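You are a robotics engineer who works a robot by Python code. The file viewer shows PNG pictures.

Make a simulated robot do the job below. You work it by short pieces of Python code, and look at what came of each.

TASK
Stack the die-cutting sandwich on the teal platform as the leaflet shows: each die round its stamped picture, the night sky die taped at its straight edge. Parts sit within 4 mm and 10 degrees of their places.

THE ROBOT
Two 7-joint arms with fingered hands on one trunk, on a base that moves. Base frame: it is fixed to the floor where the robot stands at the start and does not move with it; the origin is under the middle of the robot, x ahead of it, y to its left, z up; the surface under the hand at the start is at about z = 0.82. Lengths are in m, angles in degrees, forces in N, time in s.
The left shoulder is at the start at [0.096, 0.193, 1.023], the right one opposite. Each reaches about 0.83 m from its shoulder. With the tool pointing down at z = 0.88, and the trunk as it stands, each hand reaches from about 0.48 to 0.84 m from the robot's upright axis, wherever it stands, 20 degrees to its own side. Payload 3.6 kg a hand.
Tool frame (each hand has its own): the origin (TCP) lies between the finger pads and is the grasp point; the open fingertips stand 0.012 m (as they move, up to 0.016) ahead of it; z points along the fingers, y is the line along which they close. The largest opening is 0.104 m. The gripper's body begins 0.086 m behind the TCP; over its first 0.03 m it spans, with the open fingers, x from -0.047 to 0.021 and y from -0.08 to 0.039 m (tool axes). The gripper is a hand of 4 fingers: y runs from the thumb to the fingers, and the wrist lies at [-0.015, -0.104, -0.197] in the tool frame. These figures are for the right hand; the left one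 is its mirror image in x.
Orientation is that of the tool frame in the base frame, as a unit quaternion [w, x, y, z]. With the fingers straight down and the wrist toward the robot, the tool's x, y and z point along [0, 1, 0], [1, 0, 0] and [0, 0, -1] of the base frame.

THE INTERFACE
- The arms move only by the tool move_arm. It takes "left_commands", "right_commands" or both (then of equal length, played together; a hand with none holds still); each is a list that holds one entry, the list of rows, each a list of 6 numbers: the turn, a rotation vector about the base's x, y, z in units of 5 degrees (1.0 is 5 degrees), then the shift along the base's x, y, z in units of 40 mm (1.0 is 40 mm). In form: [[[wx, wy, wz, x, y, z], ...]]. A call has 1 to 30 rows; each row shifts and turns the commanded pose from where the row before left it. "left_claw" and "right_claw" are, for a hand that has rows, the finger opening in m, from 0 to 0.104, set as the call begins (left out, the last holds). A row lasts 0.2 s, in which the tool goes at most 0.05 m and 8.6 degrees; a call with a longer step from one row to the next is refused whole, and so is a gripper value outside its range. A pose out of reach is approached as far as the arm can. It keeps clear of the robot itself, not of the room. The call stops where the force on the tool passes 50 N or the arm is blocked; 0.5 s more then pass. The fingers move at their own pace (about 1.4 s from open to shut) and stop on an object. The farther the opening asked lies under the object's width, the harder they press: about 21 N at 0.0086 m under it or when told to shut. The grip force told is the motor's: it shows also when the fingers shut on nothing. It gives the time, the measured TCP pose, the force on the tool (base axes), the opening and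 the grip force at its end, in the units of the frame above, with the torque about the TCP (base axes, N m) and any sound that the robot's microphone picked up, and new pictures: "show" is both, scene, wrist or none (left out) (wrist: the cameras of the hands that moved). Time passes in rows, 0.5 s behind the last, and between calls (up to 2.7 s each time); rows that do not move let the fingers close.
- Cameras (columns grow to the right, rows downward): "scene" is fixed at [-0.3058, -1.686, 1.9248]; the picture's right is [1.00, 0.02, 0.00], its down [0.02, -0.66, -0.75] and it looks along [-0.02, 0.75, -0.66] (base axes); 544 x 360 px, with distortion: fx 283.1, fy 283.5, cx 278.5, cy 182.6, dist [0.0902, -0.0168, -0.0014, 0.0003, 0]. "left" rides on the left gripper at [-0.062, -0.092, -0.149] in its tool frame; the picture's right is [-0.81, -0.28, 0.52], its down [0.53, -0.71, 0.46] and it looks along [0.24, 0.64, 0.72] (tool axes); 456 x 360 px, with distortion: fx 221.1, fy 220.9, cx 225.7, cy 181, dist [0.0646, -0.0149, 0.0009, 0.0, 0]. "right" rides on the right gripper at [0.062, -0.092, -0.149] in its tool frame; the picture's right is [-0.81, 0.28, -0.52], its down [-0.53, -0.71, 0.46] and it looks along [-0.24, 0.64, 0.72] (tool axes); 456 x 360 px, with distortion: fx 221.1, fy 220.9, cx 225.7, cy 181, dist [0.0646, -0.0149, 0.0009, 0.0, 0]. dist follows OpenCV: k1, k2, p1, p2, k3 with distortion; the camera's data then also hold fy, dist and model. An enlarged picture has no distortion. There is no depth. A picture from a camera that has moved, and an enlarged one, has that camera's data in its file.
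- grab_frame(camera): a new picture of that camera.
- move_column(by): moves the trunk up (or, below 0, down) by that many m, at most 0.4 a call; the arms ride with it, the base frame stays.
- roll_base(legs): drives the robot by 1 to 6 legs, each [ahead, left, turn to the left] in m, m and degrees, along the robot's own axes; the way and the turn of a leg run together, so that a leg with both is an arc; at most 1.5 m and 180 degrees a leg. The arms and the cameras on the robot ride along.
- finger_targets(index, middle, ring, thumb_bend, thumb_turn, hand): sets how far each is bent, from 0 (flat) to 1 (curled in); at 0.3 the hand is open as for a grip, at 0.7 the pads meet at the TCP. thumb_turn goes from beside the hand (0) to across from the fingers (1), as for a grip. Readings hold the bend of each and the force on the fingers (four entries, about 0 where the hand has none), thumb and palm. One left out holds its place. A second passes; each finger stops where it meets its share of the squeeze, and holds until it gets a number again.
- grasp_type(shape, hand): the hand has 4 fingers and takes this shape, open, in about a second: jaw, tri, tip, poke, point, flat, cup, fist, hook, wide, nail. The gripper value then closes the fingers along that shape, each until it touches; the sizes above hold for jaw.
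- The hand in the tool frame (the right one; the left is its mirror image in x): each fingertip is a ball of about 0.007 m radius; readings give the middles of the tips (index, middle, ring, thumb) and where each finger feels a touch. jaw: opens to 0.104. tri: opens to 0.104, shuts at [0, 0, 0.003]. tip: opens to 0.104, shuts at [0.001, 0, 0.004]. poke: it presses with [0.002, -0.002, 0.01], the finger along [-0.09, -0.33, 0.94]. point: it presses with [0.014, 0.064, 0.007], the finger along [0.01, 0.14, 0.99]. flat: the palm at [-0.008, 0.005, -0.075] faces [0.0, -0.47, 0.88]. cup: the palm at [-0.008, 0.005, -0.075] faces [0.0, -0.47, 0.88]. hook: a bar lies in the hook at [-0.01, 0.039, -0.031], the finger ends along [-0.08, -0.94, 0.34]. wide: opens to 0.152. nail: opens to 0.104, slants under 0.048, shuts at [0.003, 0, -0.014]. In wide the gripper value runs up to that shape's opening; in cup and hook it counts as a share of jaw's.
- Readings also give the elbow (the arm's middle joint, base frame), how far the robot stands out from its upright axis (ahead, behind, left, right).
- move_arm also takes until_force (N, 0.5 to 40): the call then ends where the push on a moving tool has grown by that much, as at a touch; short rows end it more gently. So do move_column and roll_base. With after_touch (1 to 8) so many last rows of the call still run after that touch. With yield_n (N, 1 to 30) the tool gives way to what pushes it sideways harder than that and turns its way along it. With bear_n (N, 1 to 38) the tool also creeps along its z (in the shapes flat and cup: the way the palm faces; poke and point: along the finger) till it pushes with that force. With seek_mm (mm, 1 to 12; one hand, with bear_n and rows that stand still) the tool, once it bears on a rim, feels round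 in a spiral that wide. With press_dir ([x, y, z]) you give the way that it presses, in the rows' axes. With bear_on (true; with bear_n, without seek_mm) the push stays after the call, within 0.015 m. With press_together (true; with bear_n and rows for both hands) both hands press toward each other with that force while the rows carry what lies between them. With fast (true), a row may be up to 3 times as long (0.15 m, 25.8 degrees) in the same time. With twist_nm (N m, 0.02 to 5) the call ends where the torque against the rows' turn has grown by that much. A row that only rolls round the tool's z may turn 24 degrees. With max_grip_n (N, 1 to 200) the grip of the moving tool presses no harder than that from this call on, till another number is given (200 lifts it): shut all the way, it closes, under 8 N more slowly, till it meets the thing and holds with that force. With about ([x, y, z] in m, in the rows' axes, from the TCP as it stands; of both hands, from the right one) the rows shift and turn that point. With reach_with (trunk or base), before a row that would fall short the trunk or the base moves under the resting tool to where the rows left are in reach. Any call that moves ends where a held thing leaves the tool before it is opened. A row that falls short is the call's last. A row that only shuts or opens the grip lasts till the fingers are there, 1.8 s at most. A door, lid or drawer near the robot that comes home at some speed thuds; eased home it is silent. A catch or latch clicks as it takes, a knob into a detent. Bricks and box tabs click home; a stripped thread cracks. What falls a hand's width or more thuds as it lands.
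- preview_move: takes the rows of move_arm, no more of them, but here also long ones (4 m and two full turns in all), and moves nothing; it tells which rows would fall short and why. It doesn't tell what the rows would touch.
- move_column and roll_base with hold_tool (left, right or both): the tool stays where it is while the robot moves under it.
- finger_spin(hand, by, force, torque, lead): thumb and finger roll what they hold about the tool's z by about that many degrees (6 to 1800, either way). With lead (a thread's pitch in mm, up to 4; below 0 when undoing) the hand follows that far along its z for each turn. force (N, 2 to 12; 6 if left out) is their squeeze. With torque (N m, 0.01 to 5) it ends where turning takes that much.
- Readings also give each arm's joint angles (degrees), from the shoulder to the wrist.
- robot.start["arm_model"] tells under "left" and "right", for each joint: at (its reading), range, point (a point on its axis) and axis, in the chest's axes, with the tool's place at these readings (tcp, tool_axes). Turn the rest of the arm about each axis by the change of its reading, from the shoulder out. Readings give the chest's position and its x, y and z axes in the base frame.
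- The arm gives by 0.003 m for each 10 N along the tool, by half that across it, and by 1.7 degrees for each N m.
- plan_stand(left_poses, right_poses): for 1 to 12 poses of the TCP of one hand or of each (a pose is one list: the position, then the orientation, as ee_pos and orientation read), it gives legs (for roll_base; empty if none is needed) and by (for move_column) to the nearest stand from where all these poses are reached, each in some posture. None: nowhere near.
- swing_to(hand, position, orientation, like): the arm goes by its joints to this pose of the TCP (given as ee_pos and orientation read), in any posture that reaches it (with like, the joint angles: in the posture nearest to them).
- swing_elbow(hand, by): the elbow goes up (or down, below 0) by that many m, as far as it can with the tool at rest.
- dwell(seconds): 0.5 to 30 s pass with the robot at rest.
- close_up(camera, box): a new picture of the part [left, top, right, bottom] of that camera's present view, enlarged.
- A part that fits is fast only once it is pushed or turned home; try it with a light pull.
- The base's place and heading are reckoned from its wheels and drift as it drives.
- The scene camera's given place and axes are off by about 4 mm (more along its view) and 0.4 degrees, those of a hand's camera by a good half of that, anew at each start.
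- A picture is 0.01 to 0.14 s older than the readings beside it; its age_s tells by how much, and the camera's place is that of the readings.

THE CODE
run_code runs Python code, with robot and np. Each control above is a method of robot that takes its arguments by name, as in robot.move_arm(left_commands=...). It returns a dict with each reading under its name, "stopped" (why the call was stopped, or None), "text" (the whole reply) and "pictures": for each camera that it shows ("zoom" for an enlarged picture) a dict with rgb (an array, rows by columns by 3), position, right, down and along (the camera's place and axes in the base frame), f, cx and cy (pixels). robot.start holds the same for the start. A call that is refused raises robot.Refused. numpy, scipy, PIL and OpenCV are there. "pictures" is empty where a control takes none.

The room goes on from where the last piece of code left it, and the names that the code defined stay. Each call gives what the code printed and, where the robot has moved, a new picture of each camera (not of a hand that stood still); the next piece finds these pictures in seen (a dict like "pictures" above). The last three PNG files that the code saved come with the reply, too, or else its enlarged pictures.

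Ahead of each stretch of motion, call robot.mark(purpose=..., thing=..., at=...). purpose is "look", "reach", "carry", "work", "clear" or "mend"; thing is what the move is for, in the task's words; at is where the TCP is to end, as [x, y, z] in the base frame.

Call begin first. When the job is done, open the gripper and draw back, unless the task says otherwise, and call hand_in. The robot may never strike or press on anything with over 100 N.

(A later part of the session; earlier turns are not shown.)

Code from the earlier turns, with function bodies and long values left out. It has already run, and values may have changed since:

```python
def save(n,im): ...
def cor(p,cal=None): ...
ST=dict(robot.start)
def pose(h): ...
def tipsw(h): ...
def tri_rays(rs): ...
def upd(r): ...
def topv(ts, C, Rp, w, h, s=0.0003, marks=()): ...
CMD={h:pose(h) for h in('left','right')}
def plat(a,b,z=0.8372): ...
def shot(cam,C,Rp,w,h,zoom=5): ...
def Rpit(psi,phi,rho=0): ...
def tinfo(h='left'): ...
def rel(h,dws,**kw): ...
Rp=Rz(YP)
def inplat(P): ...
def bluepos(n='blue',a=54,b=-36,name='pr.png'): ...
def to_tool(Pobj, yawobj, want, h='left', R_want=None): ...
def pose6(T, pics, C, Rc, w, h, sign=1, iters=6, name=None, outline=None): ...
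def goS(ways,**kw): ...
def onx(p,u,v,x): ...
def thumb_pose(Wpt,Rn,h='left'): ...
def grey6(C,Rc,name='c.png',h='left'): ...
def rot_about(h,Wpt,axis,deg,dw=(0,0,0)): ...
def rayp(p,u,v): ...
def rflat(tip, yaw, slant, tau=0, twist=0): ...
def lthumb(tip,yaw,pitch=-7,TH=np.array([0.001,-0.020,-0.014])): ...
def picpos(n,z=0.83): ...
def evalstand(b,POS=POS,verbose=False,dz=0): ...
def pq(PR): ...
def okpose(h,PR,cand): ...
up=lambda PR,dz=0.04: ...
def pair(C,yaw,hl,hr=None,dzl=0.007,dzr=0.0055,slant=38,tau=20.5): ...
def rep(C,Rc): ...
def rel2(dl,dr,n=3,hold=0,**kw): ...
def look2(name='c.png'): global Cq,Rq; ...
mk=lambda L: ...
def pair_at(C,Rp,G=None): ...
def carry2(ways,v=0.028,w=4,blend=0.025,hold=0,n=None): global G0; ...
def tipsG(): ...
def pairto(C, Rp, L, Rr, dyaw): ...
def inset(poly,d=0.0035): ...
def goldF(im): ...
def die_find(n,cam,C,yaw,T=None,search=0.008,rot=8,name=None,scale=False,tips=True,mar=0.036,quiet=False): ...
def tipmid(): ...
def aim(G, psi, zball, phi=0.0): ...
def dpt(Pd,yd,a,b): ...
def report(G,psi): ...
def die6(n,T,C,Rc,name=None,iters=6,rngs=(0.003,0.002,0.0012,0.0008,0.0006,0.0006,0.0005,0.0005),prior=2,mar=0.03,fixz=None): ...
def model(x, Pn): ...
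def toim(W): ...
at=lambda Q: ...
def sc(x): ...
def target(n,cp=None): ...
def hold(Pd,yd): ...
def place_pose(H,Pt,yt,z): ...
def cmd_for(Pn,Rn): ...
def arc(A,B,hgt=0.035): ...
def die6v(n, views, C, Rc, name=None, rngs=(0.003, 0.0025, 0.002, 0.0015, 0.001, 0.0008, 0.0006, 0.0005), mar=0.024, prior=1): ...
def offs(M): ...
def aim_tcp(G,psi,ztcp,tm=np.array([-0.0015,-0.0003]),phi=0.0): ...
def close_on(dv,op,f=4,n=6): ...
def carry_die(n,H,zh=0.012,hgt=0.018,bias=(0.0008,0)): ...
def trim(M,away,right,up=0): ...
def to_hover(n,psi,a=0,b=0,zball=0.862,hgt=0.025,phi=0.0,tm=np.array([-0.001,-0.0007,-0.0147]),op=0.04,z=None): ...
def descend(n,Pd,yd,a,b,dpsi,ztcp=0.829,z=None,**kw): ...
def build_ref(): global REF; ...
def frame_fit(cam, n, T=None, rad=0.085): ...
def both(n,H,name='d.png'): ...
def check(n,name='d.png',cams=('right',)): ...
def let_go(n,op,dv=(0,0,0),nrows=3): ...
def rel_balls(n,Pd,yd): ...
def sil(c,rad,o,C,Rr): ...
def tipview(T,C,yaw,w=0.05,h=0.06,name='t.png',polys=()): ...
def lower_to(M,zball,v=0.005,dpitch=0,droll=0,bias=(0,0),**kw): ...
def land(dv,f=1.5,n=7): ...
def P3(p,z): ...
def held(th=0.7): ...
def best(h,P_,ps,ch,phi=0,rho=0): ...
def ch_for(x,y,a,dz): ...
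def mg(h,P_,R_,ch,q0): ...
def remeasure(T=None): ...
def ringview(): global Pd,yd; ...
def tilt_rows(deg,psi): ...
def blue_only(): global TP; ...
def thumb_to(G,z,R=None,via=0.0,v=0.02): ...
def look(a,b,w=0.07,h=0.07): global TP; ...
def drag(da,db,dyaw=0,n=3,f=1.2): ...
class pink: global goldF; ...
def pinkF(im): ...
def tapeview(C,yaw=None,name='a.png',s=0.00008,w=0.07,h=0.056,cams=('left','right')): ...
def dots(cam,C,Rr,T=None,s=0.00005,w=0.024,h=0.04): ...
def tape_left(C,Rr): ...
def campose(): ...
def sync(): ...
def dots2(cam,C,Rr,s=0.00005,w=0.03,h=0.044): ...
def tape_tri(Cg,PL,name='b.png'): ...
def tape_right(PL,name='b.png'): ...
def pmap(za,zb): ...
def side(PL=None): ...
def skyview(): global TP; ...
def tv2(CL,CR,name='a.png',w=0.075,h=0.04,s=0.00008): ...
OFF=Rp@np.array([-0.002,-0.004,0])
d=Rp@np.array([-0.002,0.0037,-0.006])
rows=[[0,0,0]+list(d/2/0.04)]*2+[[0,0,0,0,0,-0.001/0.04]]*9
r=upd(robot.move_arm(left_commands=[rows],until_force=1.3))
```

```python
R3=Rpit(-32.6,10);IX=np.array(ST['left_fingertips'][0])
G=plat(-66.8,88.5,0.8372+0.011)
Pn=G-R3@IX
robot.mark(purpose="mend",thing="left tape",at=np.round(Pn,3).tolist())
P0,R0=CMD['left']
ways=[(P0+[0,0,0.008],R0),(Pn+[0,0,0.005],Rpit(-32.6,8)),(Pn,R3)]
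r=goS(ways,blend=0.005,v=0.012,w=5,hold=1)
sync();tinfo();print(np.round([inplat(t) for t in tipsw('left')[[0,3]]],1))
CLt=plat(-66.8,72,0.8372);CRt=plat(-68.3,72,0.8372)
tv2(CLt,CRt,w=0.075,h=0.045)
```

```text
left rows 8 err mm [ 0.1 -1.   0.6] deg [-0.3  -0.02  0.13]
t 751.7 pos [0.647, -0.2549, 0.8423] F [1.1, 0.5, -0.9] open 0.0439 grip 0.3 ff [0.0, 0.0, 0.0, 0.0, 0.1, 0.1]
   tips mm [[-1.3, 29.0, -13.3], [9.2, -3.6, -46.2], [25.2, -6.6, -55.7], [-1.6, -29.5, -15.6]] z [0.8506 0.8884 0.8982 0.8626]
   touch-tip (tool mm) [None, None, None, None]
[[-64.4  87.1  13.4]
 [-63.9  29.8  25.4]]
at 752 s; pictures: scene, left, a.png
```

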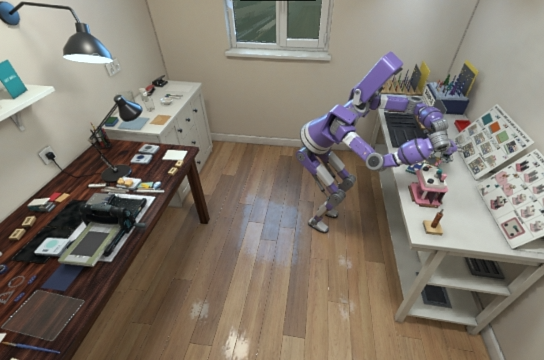

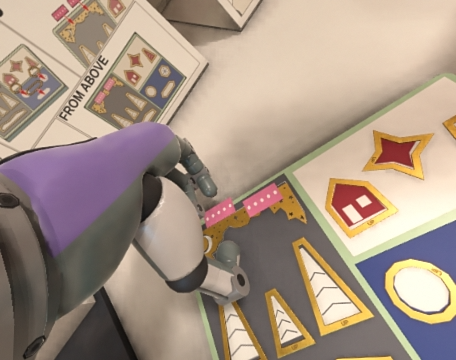

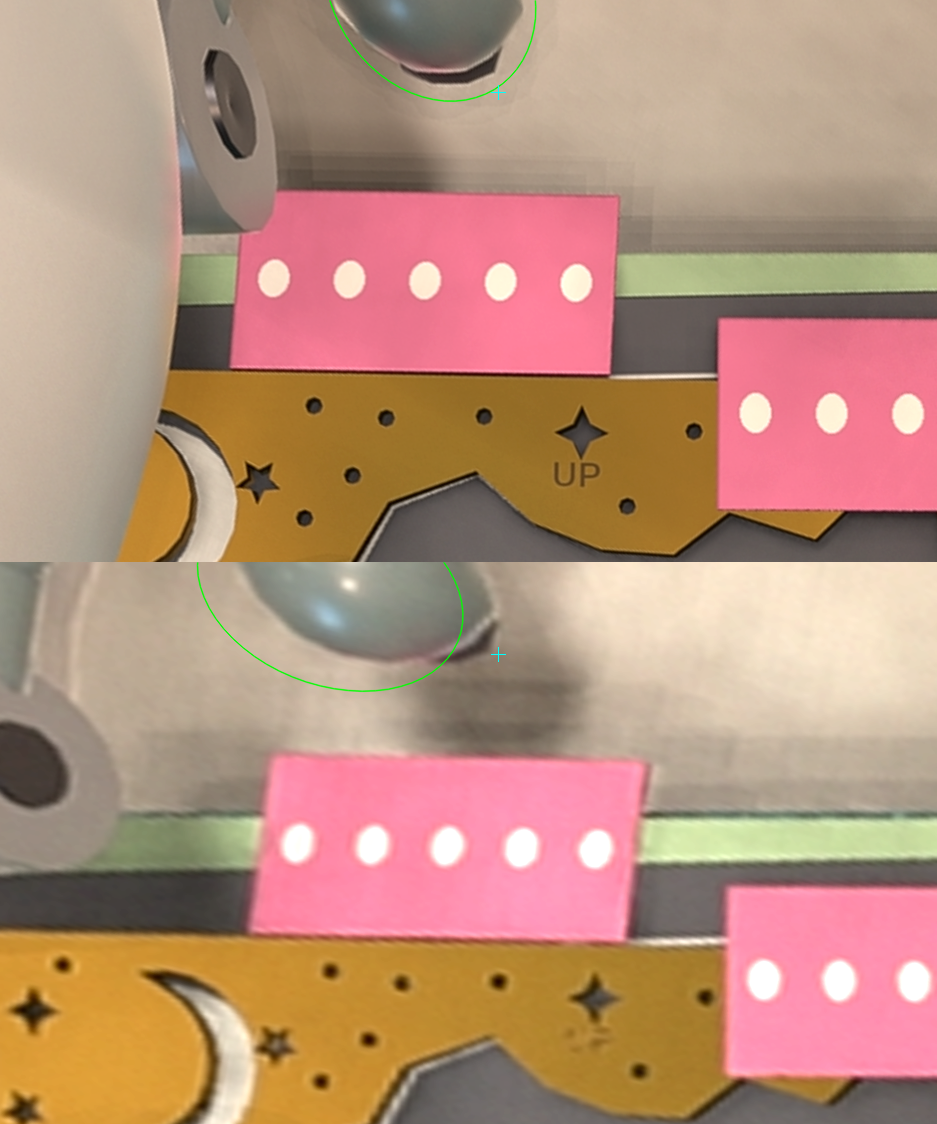

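```python
VW={}
def tv3(w=0.05,h=0.036,s=0.00005,name='a.png',CL=None,CR=None,g=(1.2,1.4)):
    ims=[]
    for cam,C,gg in (('left',CLt if CL is None else CL,g[0]),('right',CRt if CR is None else CR,g[1])):
        T=shot(cam,C,Rp,w,h,zoom=6);im=topv(T,C,Rp,w,h,s);im=np.uint8(np.clip(im*gg,0,255));VW[cam]=(np.array(cor(T[0])['position']),C,w,h,s,im.copy());ims.append(im)
    save(name,np.vstack(ims))
def vray(cam,u,v):
    o,C,w,h,s,im=VW[cam]
    if cam=='right': v=v-im.shape[0]
    P=C+Rp@[h/2-v*s,-(u*s-w/2),0];return o,P
def von(cam,u,v,z):
    o,P=vray(cam,u,v);return o+(P-o)*(z-o[2])/(P[2]-o[2])
def vtri(anchor,pts,za=0.8389):
    A={c:von(c,*p,za) for c,p in zip(('left','right'),anchor)};A0=np.array([0,0,za-0.8372])
    for n,(pl,pr) in pts.items():
        rays=[tuple(x-A[c]+A0 for x in vray(c,*p)) for c,p in (('left',pl),('right',pr))]
        X,e=tri_rays(rays);q=X@Rp*1000;print(n,'right %.1f away %.1f up %.1f'%(-q[1],q[0],q[2]),np.round(e,2))
CLt=plat(-66.8,76,0.8372);CRt=plat(-68.3,76,0.8372)
tv3(h=0.04)
```

```text
at 752 s; pictures: a.png
```

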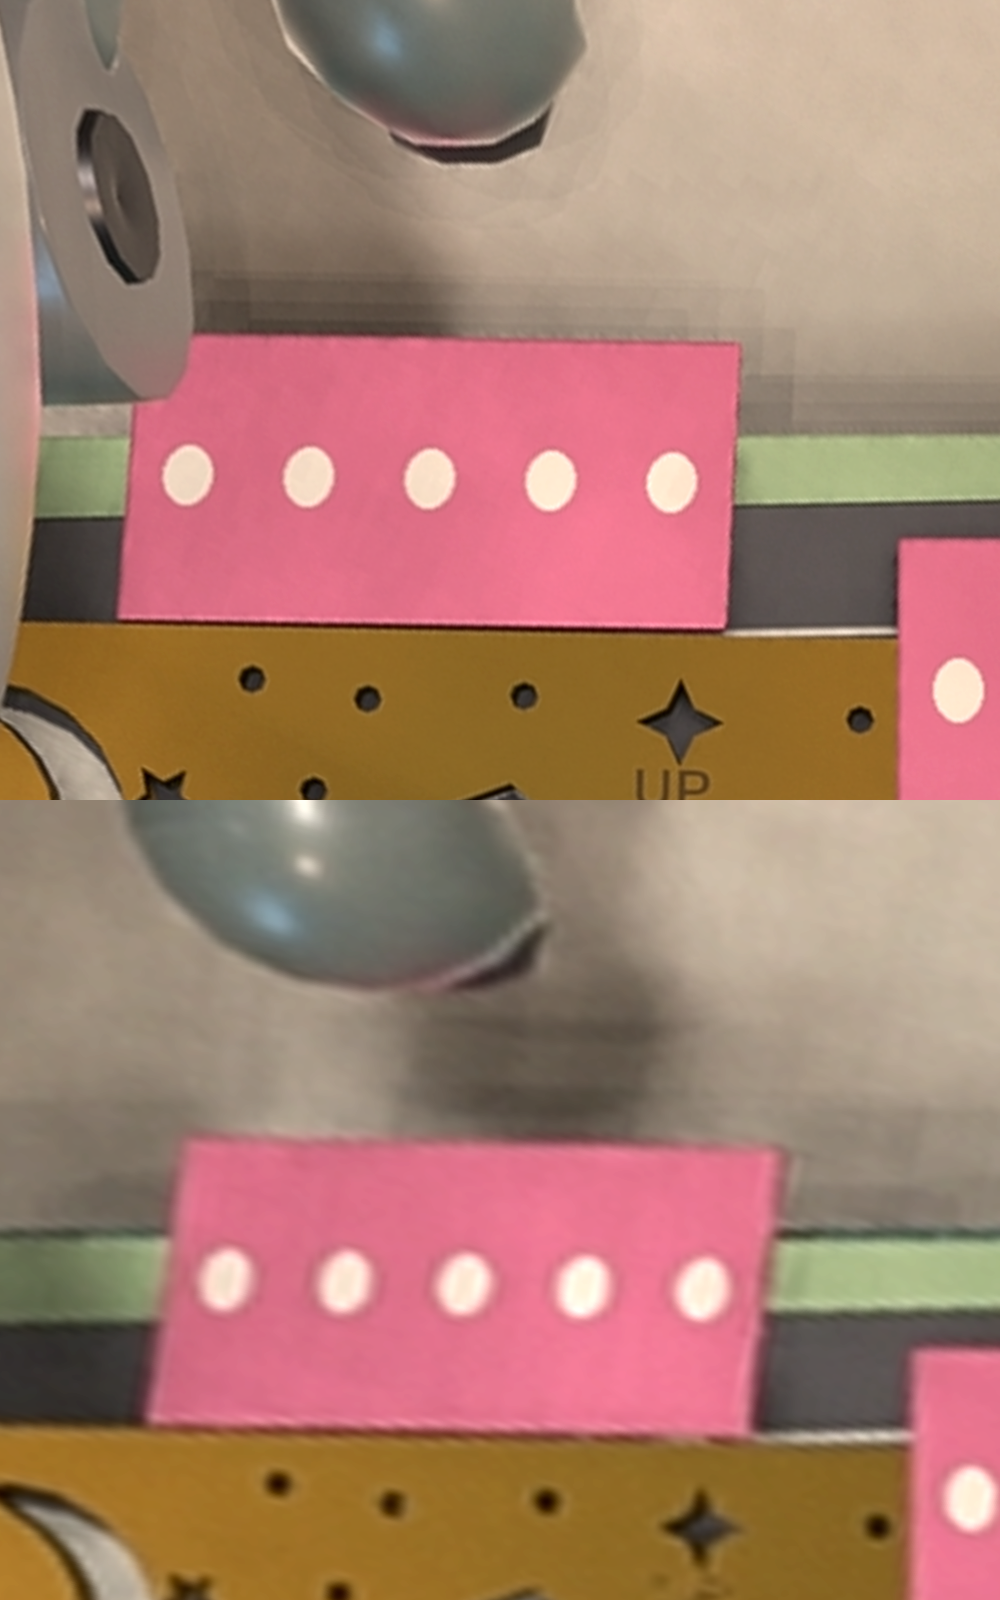

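```python
vtri(((681,722),(701,1526)),{'nail right corner':((541,145),(532,968)),'nail 2nd':((498,163),(490,988)),'far right':((741,343),(781,1151)),'near right':((725,628),(752,1435)),'near left':((118,619),(147,1422)),'mid dot':((429,478),(464,1284)),'die dot':((524,695),(546,1501)),'t2 corner':((899,540),(912,1349))})
A=von('left',681,722,0.8389);q=(tipsw('left')[0]-A)@Rp*1000;print('model index',-q[1],q[0],q[2]+1.7)
print('plate edge',[round(float(((von(c,*p,0.8372)-von(c,*a,0.8389))@Rp*1000)[0]),1) for c,p,a in (('left',(800,435),(681,722)),('right',(830,1236),(701,1526)))])
```

```text
nail right corner right -5.9 away 26.9 up 4.4 [0.1 0.1]
nail 2nd right -7.9 away 25.9 up 4.5 [0.1 0.1]
far right right 2.6 away 19.3 up 0.4 [0.2 0.2]
near right right 2.1 away 4.7 up 1.3 [0.1 0.1]
near left right -28.1 away 5.3 up 1.1 [0. 0.]
mid dot right -12.8 away 12.4 up 0.7 [0.1 0.1]
die dot right -7.8 away 1.3 up 1.7 [0. 0.]
t2 corner right 10.9 away 8.7 up 2.2 [0.1 0.1]
model index -7.194428461866203 27.921151271728082 13.3564854265353
plate edge [15.0, 15.0]
at 752 s; pictures: none, as the robot has not moved
```

```python
def step(da,db,dz,n=2,**kw):
    d=Rp@np.array([db,-da,dz])/1000
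    robot.mark(purpose="mend",thing="left tape",at=np.round(pose('left')[0]+d,3).tolist())
    r=rel('left',[d/n]*n+[[0,0,0]],**kw);sync()
    print('F',ST['left_contact_force'],ST['left_finger forces'],'index',inplat(tipsw('left')[0]),'thumb',inplat(tipsw('left')[3]))
    tv3(h=0.04)
step(-3.3,-2.8,-7.3,n=3)
```

```text
F [0.0, -0.9, 0.3] [0.0, 0.1, 0.0, 0.1, 0.1, 0.0] index [-68.8  85.4   5.2] thumb [-68.4  28.1  17.2]
at 753 s; pictures: scene, left, a.png
```

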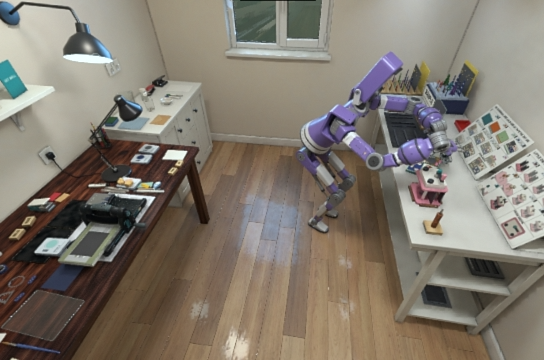

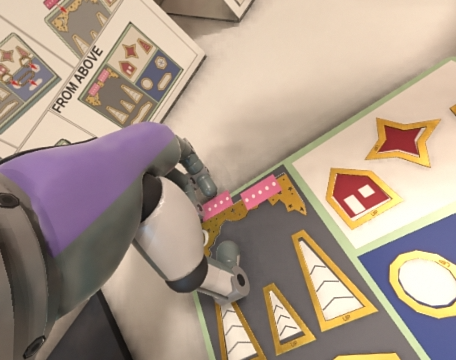

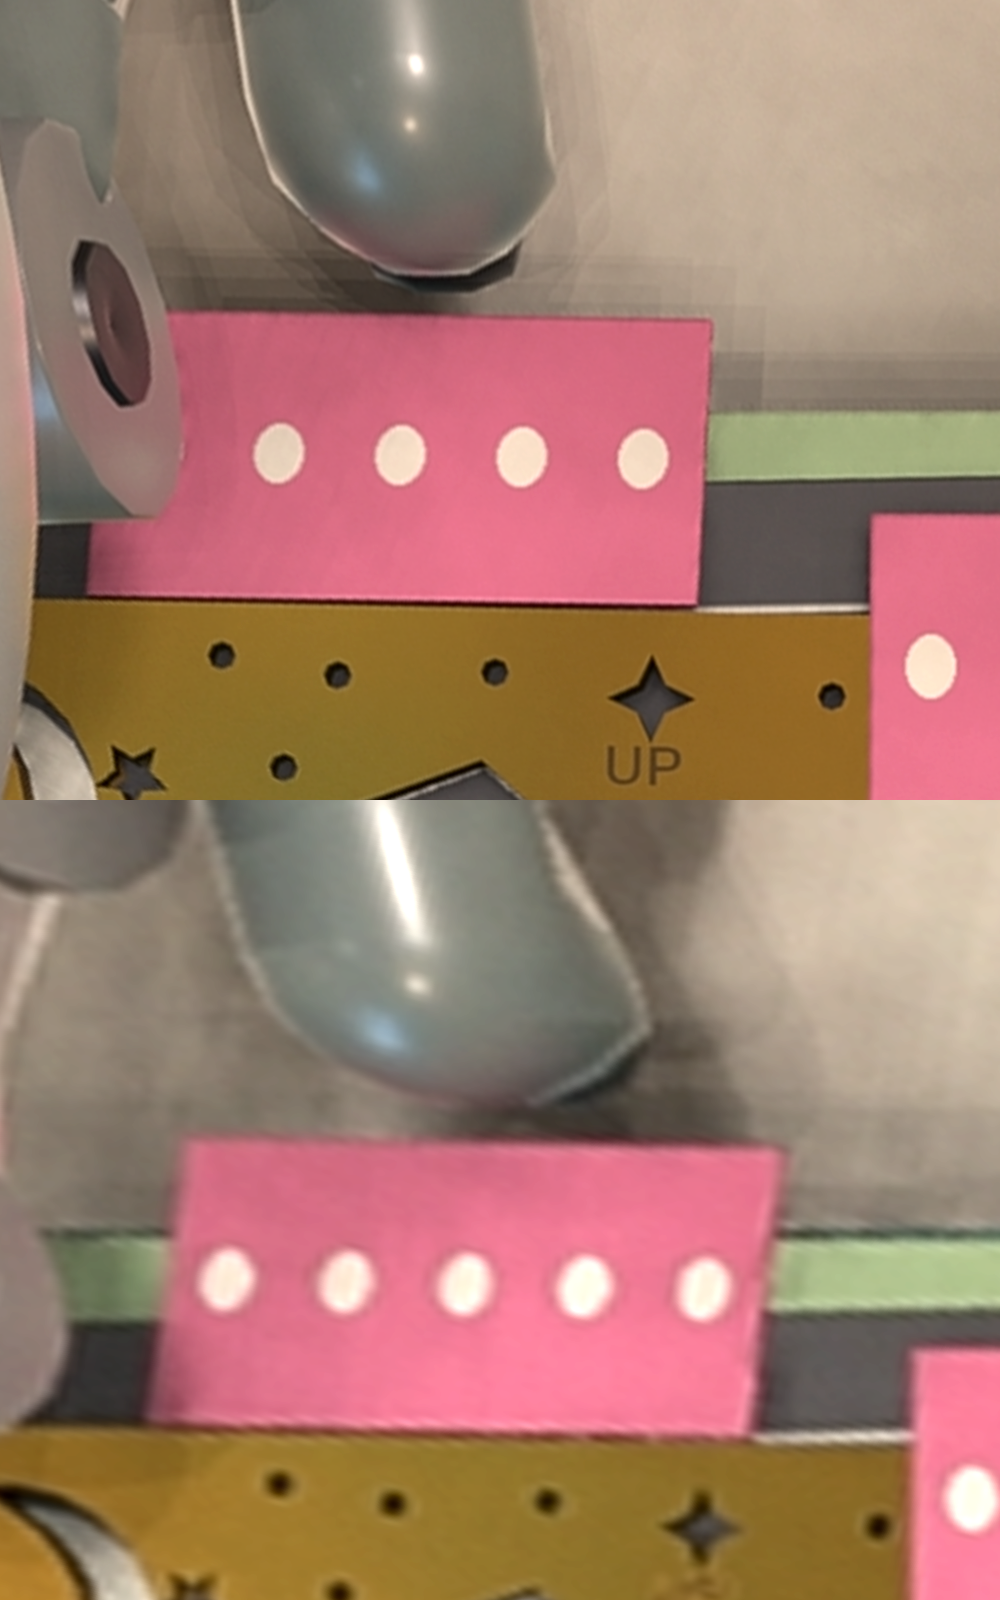

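```python
vtri(((652,699),(702,1527)),{'nail right corner':((514,272),(634,1075)),'nail 2nd':((472,290),(592,1098)),'pad corner':((554,178),(652,1027)),'far right':((713,320),(783,1151)),'mid dot':((400,455),(465,1284))})
```

```text
nail right corner right -9.0 away 24.6 up -4.2 [0. 0.]
nail 2nd right -11.1 away 23.4 up -4.1 [0.1 0.1]
pad corner right -5.3 away 26.4 up -0.6 [0.7 0.7]
far right right 2.7 away 19.3 up 0.4 [0.2 0.2]
mid dot right -12.8 away 12.5 up 0.7 [0.1 0.1]
at 753 s; pictures: none, as the robot has not moved
```

```python
step(0,-3.0,2.4,n=2)
```

```text
F [0.3, -0.7, -0.5] [0.1, 0.1, 0.0, 0.0, 0.0, 0.0] index [-70.   81.4   6.7] thumb [-69.6  24.1  18.8]
at 753 s; pictures: scene, a.png
```

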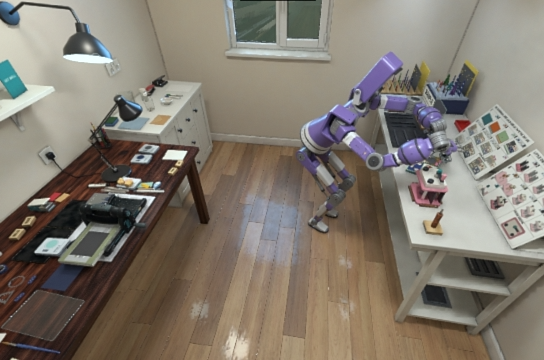

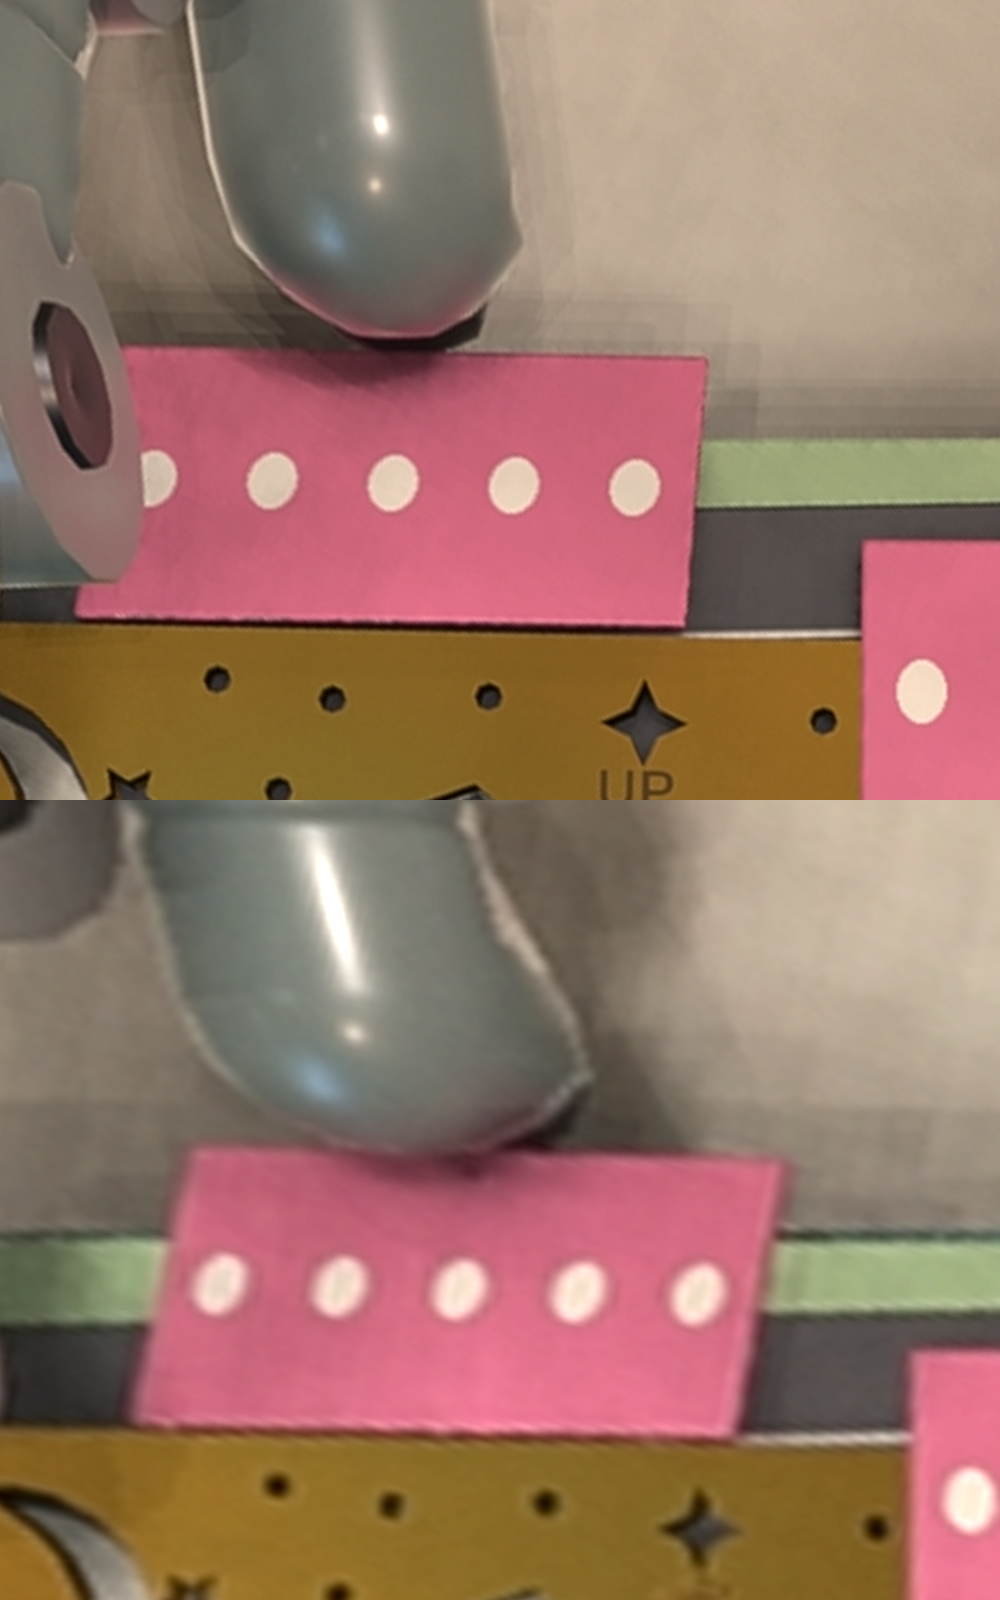

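```python
vtri(((644,723),(701,1528)),{'nail right corner':((479,334),(574,1120)),'far right':((707,359),(785,1164)),'near right':((684,626),(737,1436)),'near left':((75,615),(131,1421)),'mid dot':((393,482),(460,1288))})
```

```text
nail right corner right -9.5 away 21.4 up -1.7 [0.1 0.1]
far right right 2.7 away 18.7 up 0.2 [0.1 0.1]
near right right 2.1 away 4.5 up 2.1 [0.1 0.1]
near left right -28.0 away 5.2 up 2.0 [0. 0.]
mid dot right -12.6 away 12.2 up 1.1 [0.1 0.1]
at 753 s; pictures: none, as the robot has not moved
```

```python
def steps(L,**kw):
    ds=[Rp@np.array([db,-da,dz])/1000 for da,db,dz in L]
    robot.mark(purpose="mend",thing="left tape",at=np.round(pose('left')[0]+np.sum(ds,0),3).tolist())
    r=rel('left',ds+[[0,0,0]],**kw);sync()
    print('F',ST['left_contact_force'],ST['left_finger forces'],'index',inplat(tipsw('left')[0]),'thumb',inplat(tipsw('left')[3]))
    tv3(h=0.04)
steps([(0,0,-0.7),(0,-1.0,0),(0,-1.0,0.2)])
```

```text
F [0.1, -0.1, 0.9] [0.1, 0.1, 0.0, 0.0, 0.0, 0.0] index [-66.8  79.2   7. ] thumb [-66.3  21.9  19.2]
at 754 s; pictures: scene, a.png
```

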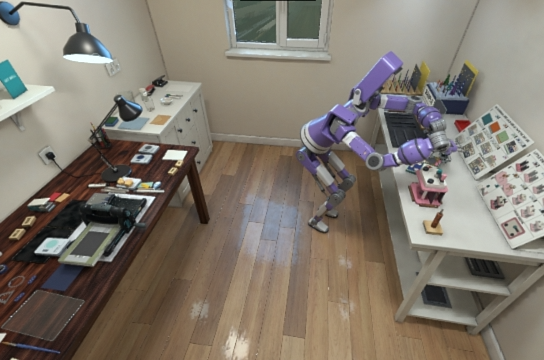

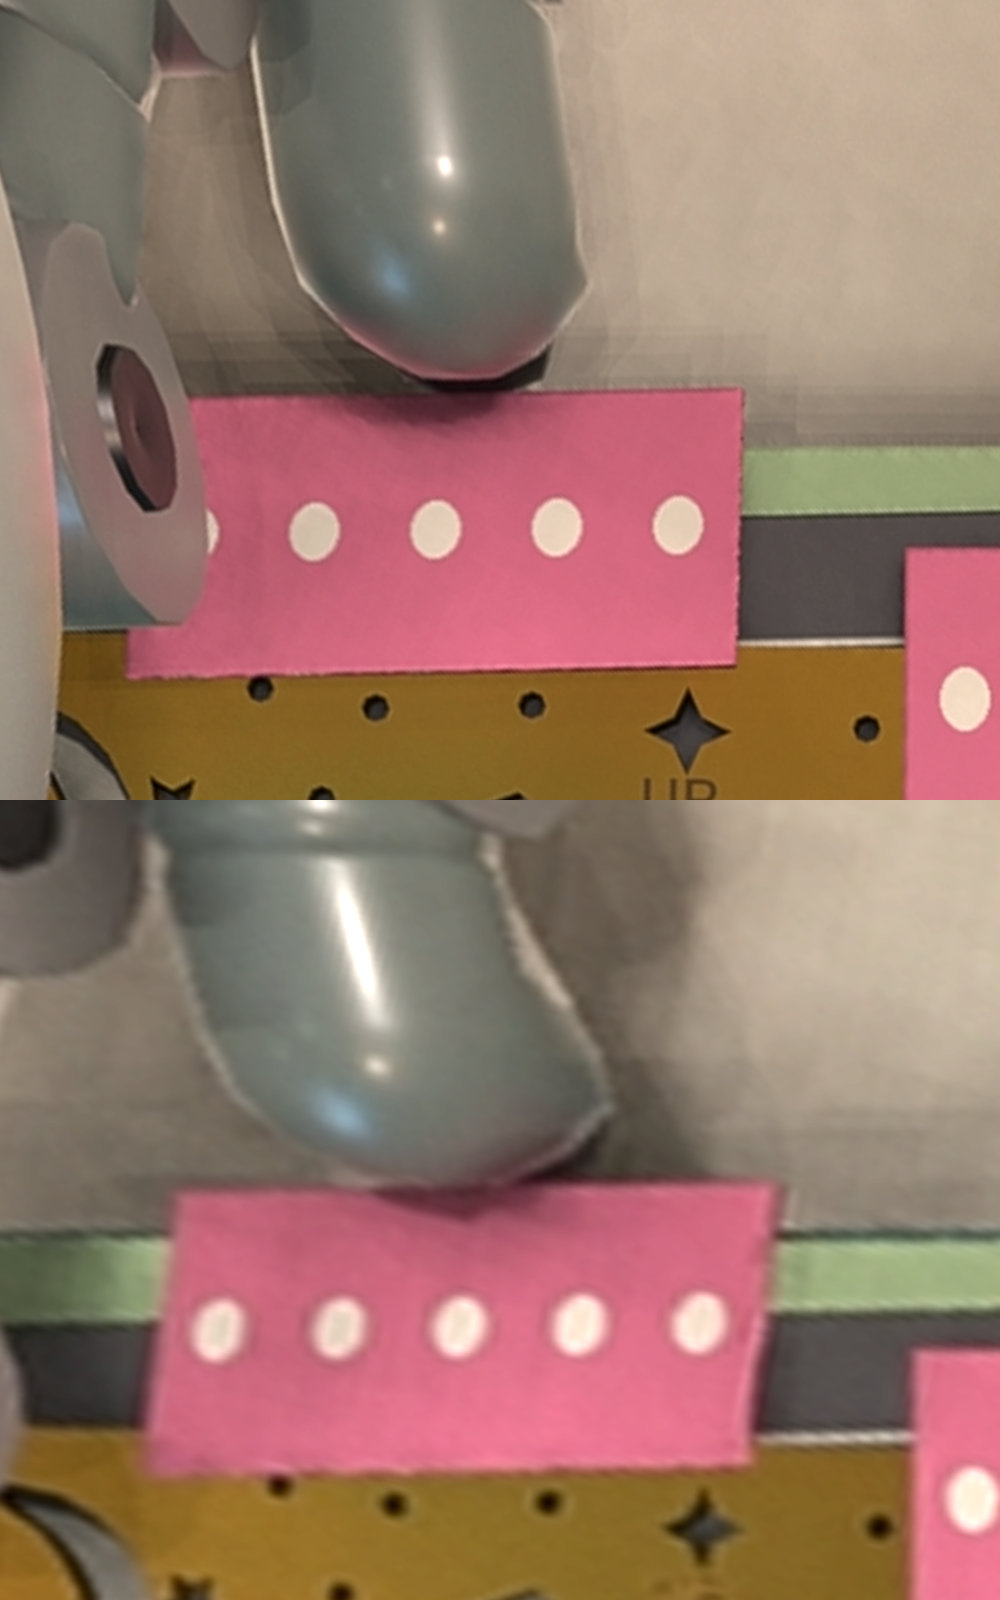

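```python
steps([(0,-0.3,1.0),(0,-0.8,1.1)])
```

```text
F [-0.4, 0.0, -0.4] [0.0, 0.0, 0.0, 0.0, 0.0, 0.1] index [-69.3  78.4   7.4] thumb [-68.8  21.2  19.5]
at 755 s; pictures: scene, a.png
```

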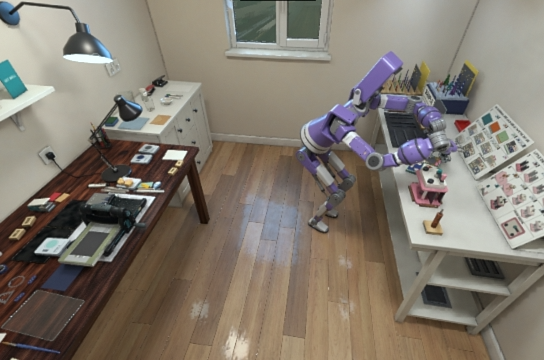

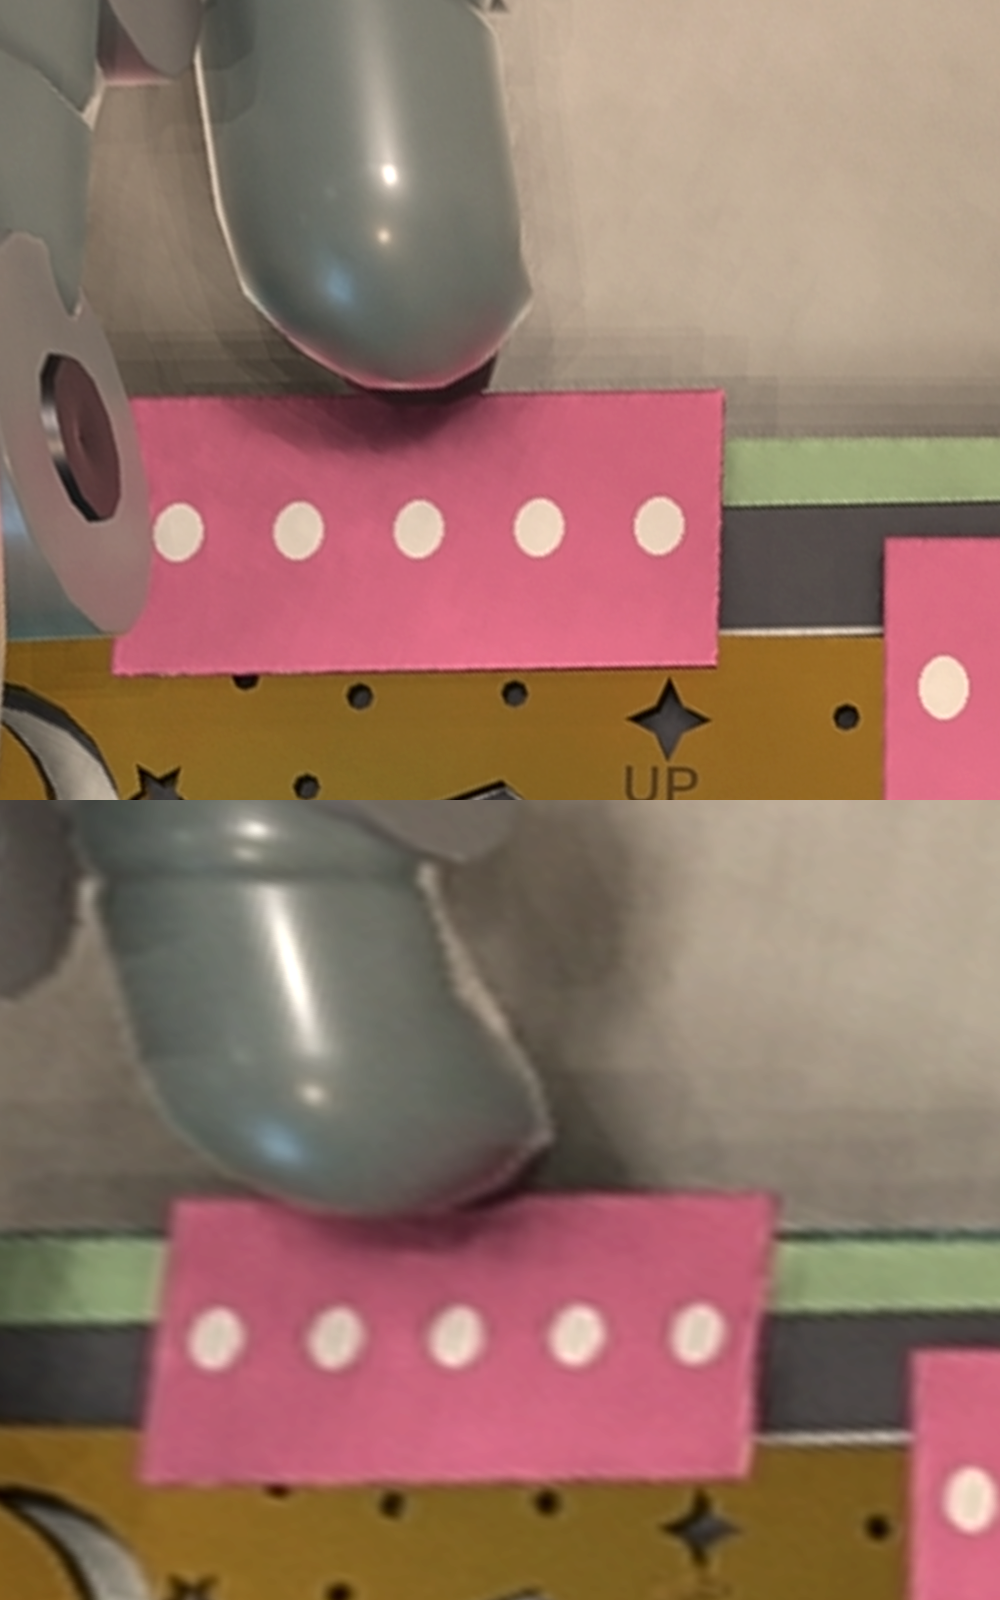

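```python
vtri(((669,719),(701,1528)),{'pad corner':((531,298),(554,1137)),'nail right corner':((487,388),(533,1181)),'far right':((724,389),(777,1193)),'near right':((716,664),(749,1475)),'near left':((112,673),(138,1483)),'mid dot':((419,529),(456,1336))})
```

```text
pad corner right -5.9 away 19.2 up 3.5 [0.4 0.4]
nail right corner right -9.7 away 17.6 up 0.0 [0.2 0.2]
far right right 2.2 away 17.2 up 0.1 [0. 0.]
near right right 2.3 away 2.7 up 1.7 [0. 0.]
near left right -27.2 away 2.0 up 2.4 [0.1 0.1]
mid dot right -12.5 away 9.6 up 1.3 [0. 0.]
at 755 s; pictures: none, as the robot has not moved
```

```python
steps([(0,-0.3,0.8),(0,-0.7,0.7)])
```

```text
F [0.2, -0.1, 0.7] [0.0, 0.0, 0.0, 0.0, 0.0, 0.0] index [-68.4  77.4   8.2] thumb [-68.   20.1  20.4]
at 756 s; pictures: scene, a.png
```

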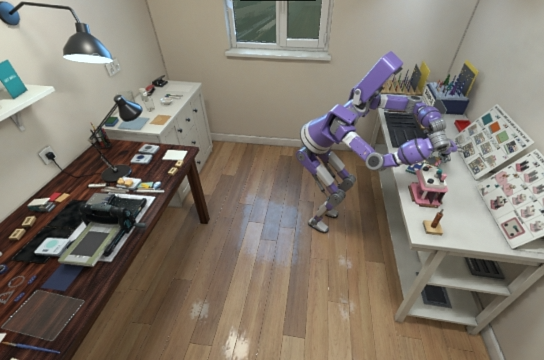

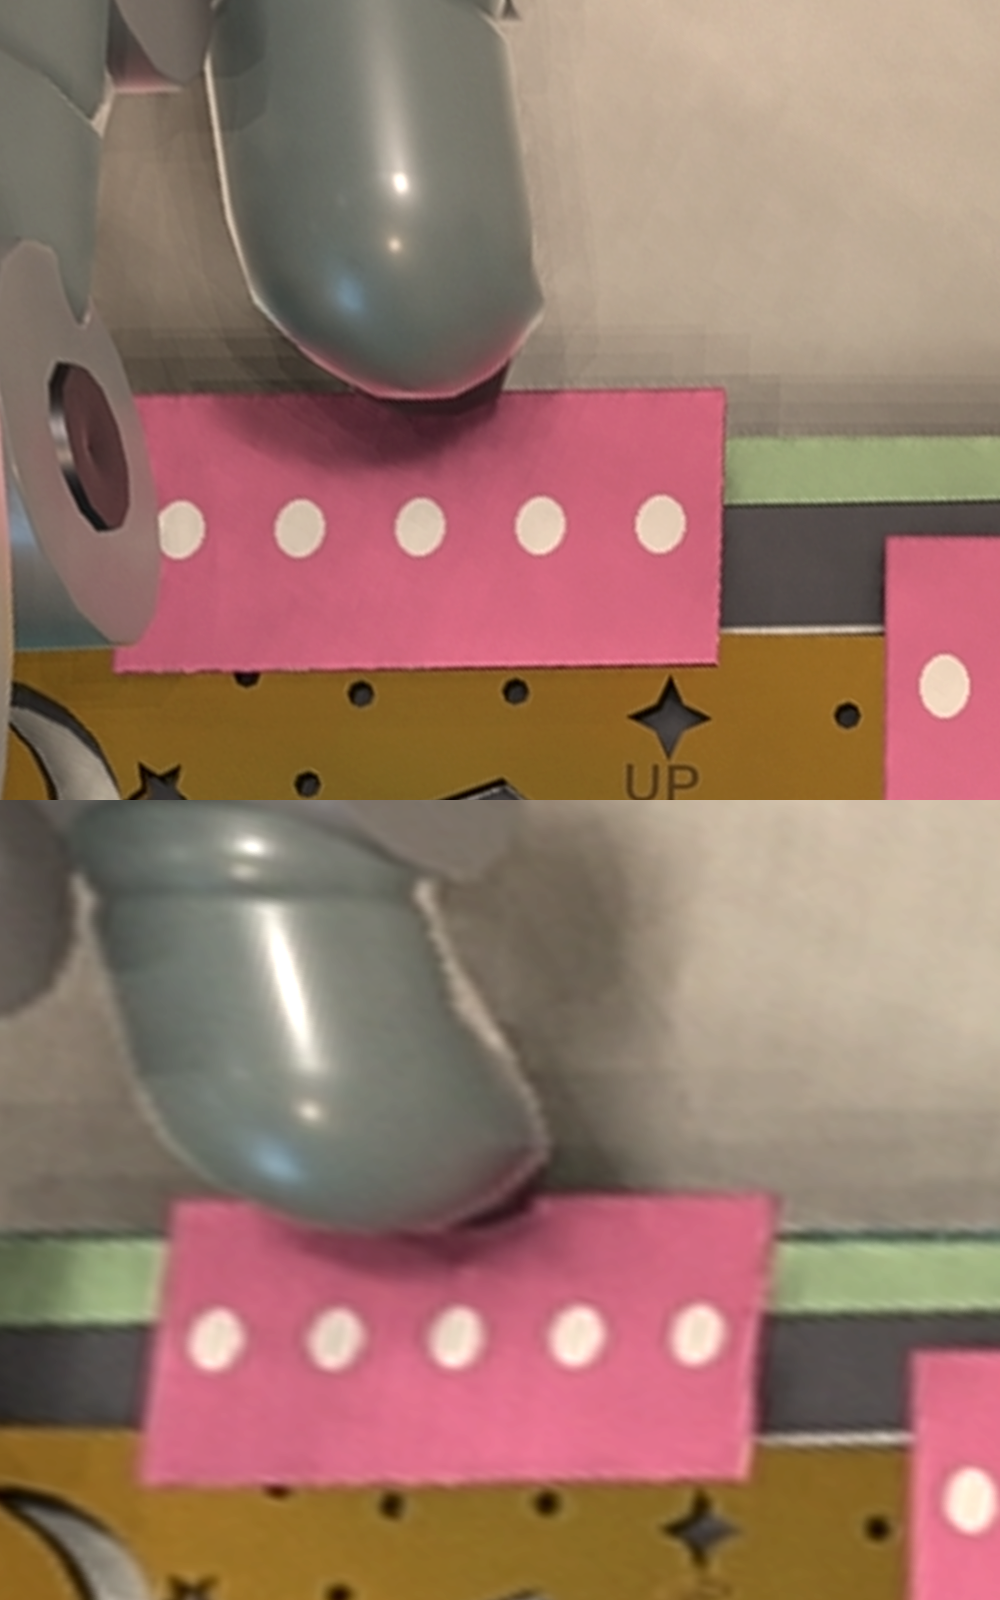

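```python
steps([(0,3.0,0.6),(-0.9,3.2,-0.6),(-0.9,1.4,-3.6),(0,0,-3.6)])
```

```text
F [0.2, -0.5, 0.0] [0.0, 0.0, 0.1, 0.0, 0.1, 0.0] index [-70.7  85.7   1.8] thumb [-70.4  28.4  14. ]
at 757 s; pictures: scene, left, a.png
```

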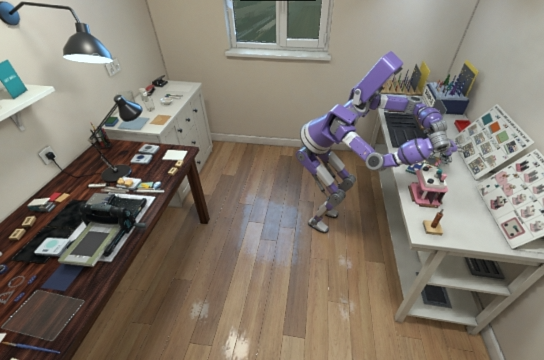

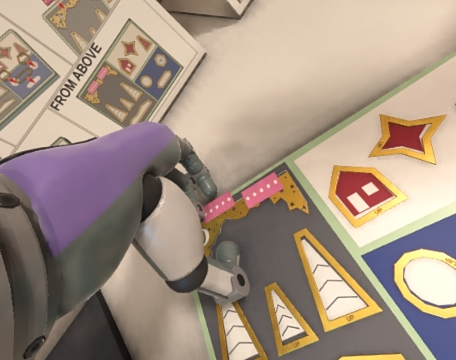

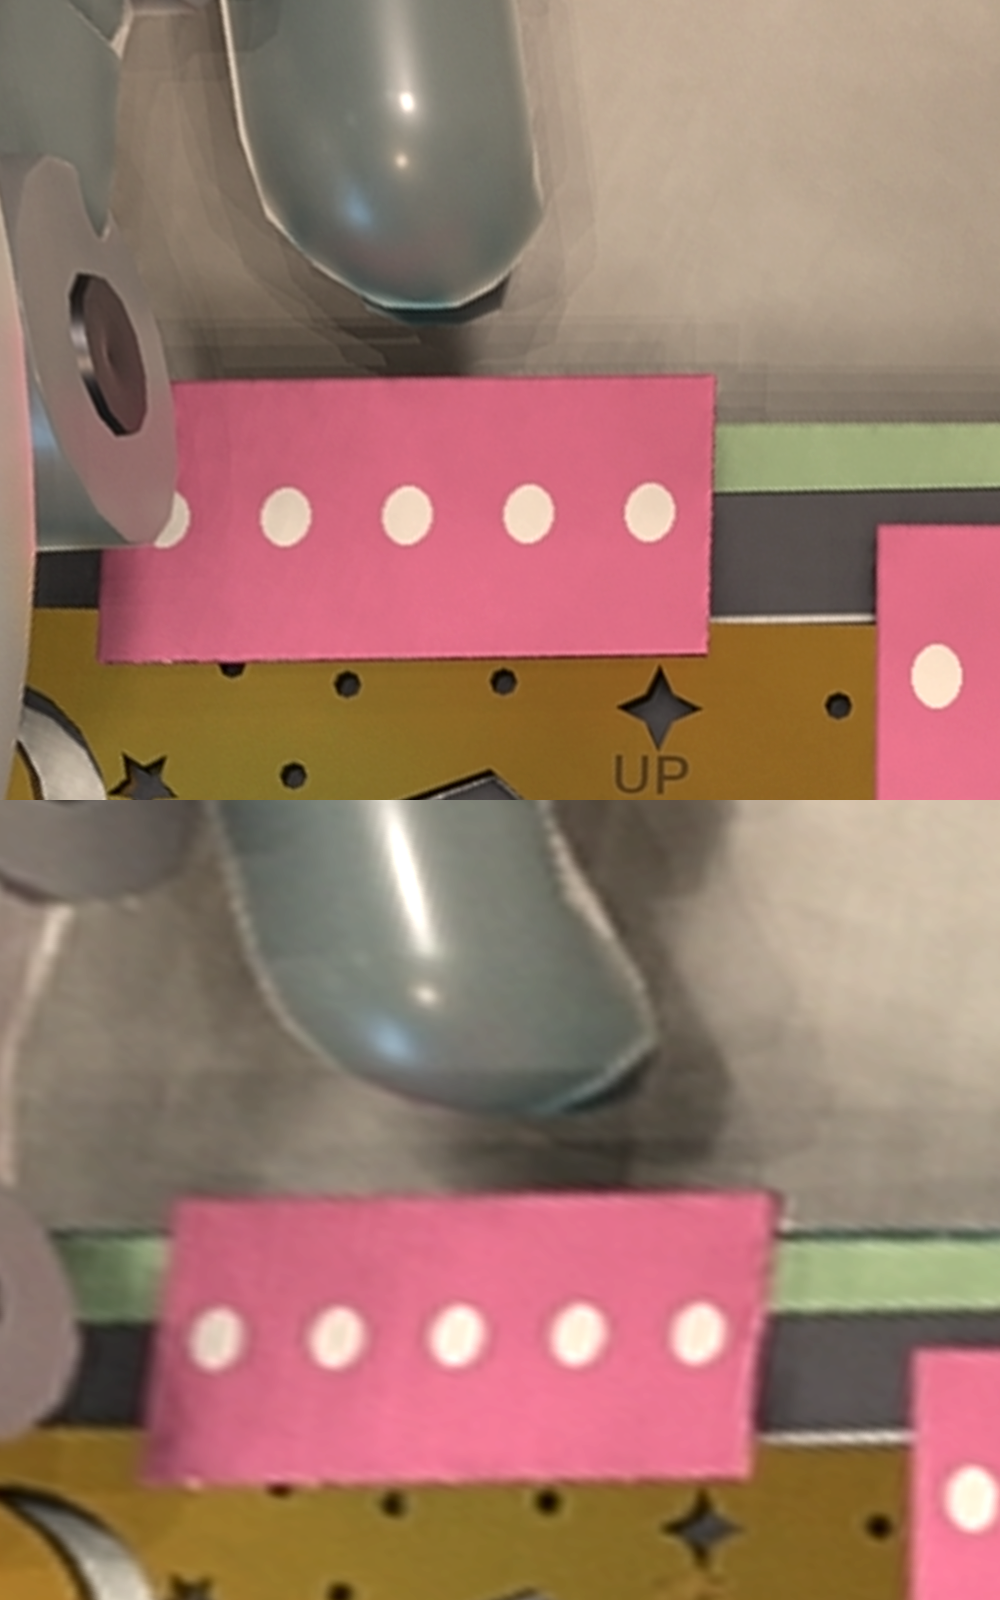

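```python
vtri(((660,709),(702,1528)),{'pad corner':((542,210),(657,1040)),'nail right corner':((502,306),(640,1088)),'nail 2nd':((460,323),(597,1110)),'far right':((716,376),(777,1192)),'mid dot':((407,515),(457,1336))})
```

```text
pad corner right -7.0 away 26.5 up -2.6 [0.7 0.7]
nail right corner right -10.9 away 24.7 up -6.5 [0. 0.]
nail 2nd right -12.9 away 23.6 up -6.3 [0.1 0.1]
far right right 2.3 away 17.2 up 0.2 [0. 0.]
mid dot right -12.6 away 9.7 up 1.3 [0.1 0.1]
at 757 s; pictures: none, as the robot has not moved
```

```python
steps([(0,-1.2,0),(0,-1.1,0),(0,-1.1,0.7),(0,-0.8,1.0)])
```

```text
F [0.7, 0.0, 0.4] [0.0, 0.0, 0.1, 0.0, 0.1, 0.0] index [-69.8  80.    3.9] thumb [-69.5  22.7  16. ]
at 758 s; pictures: scene, left, a.png
```

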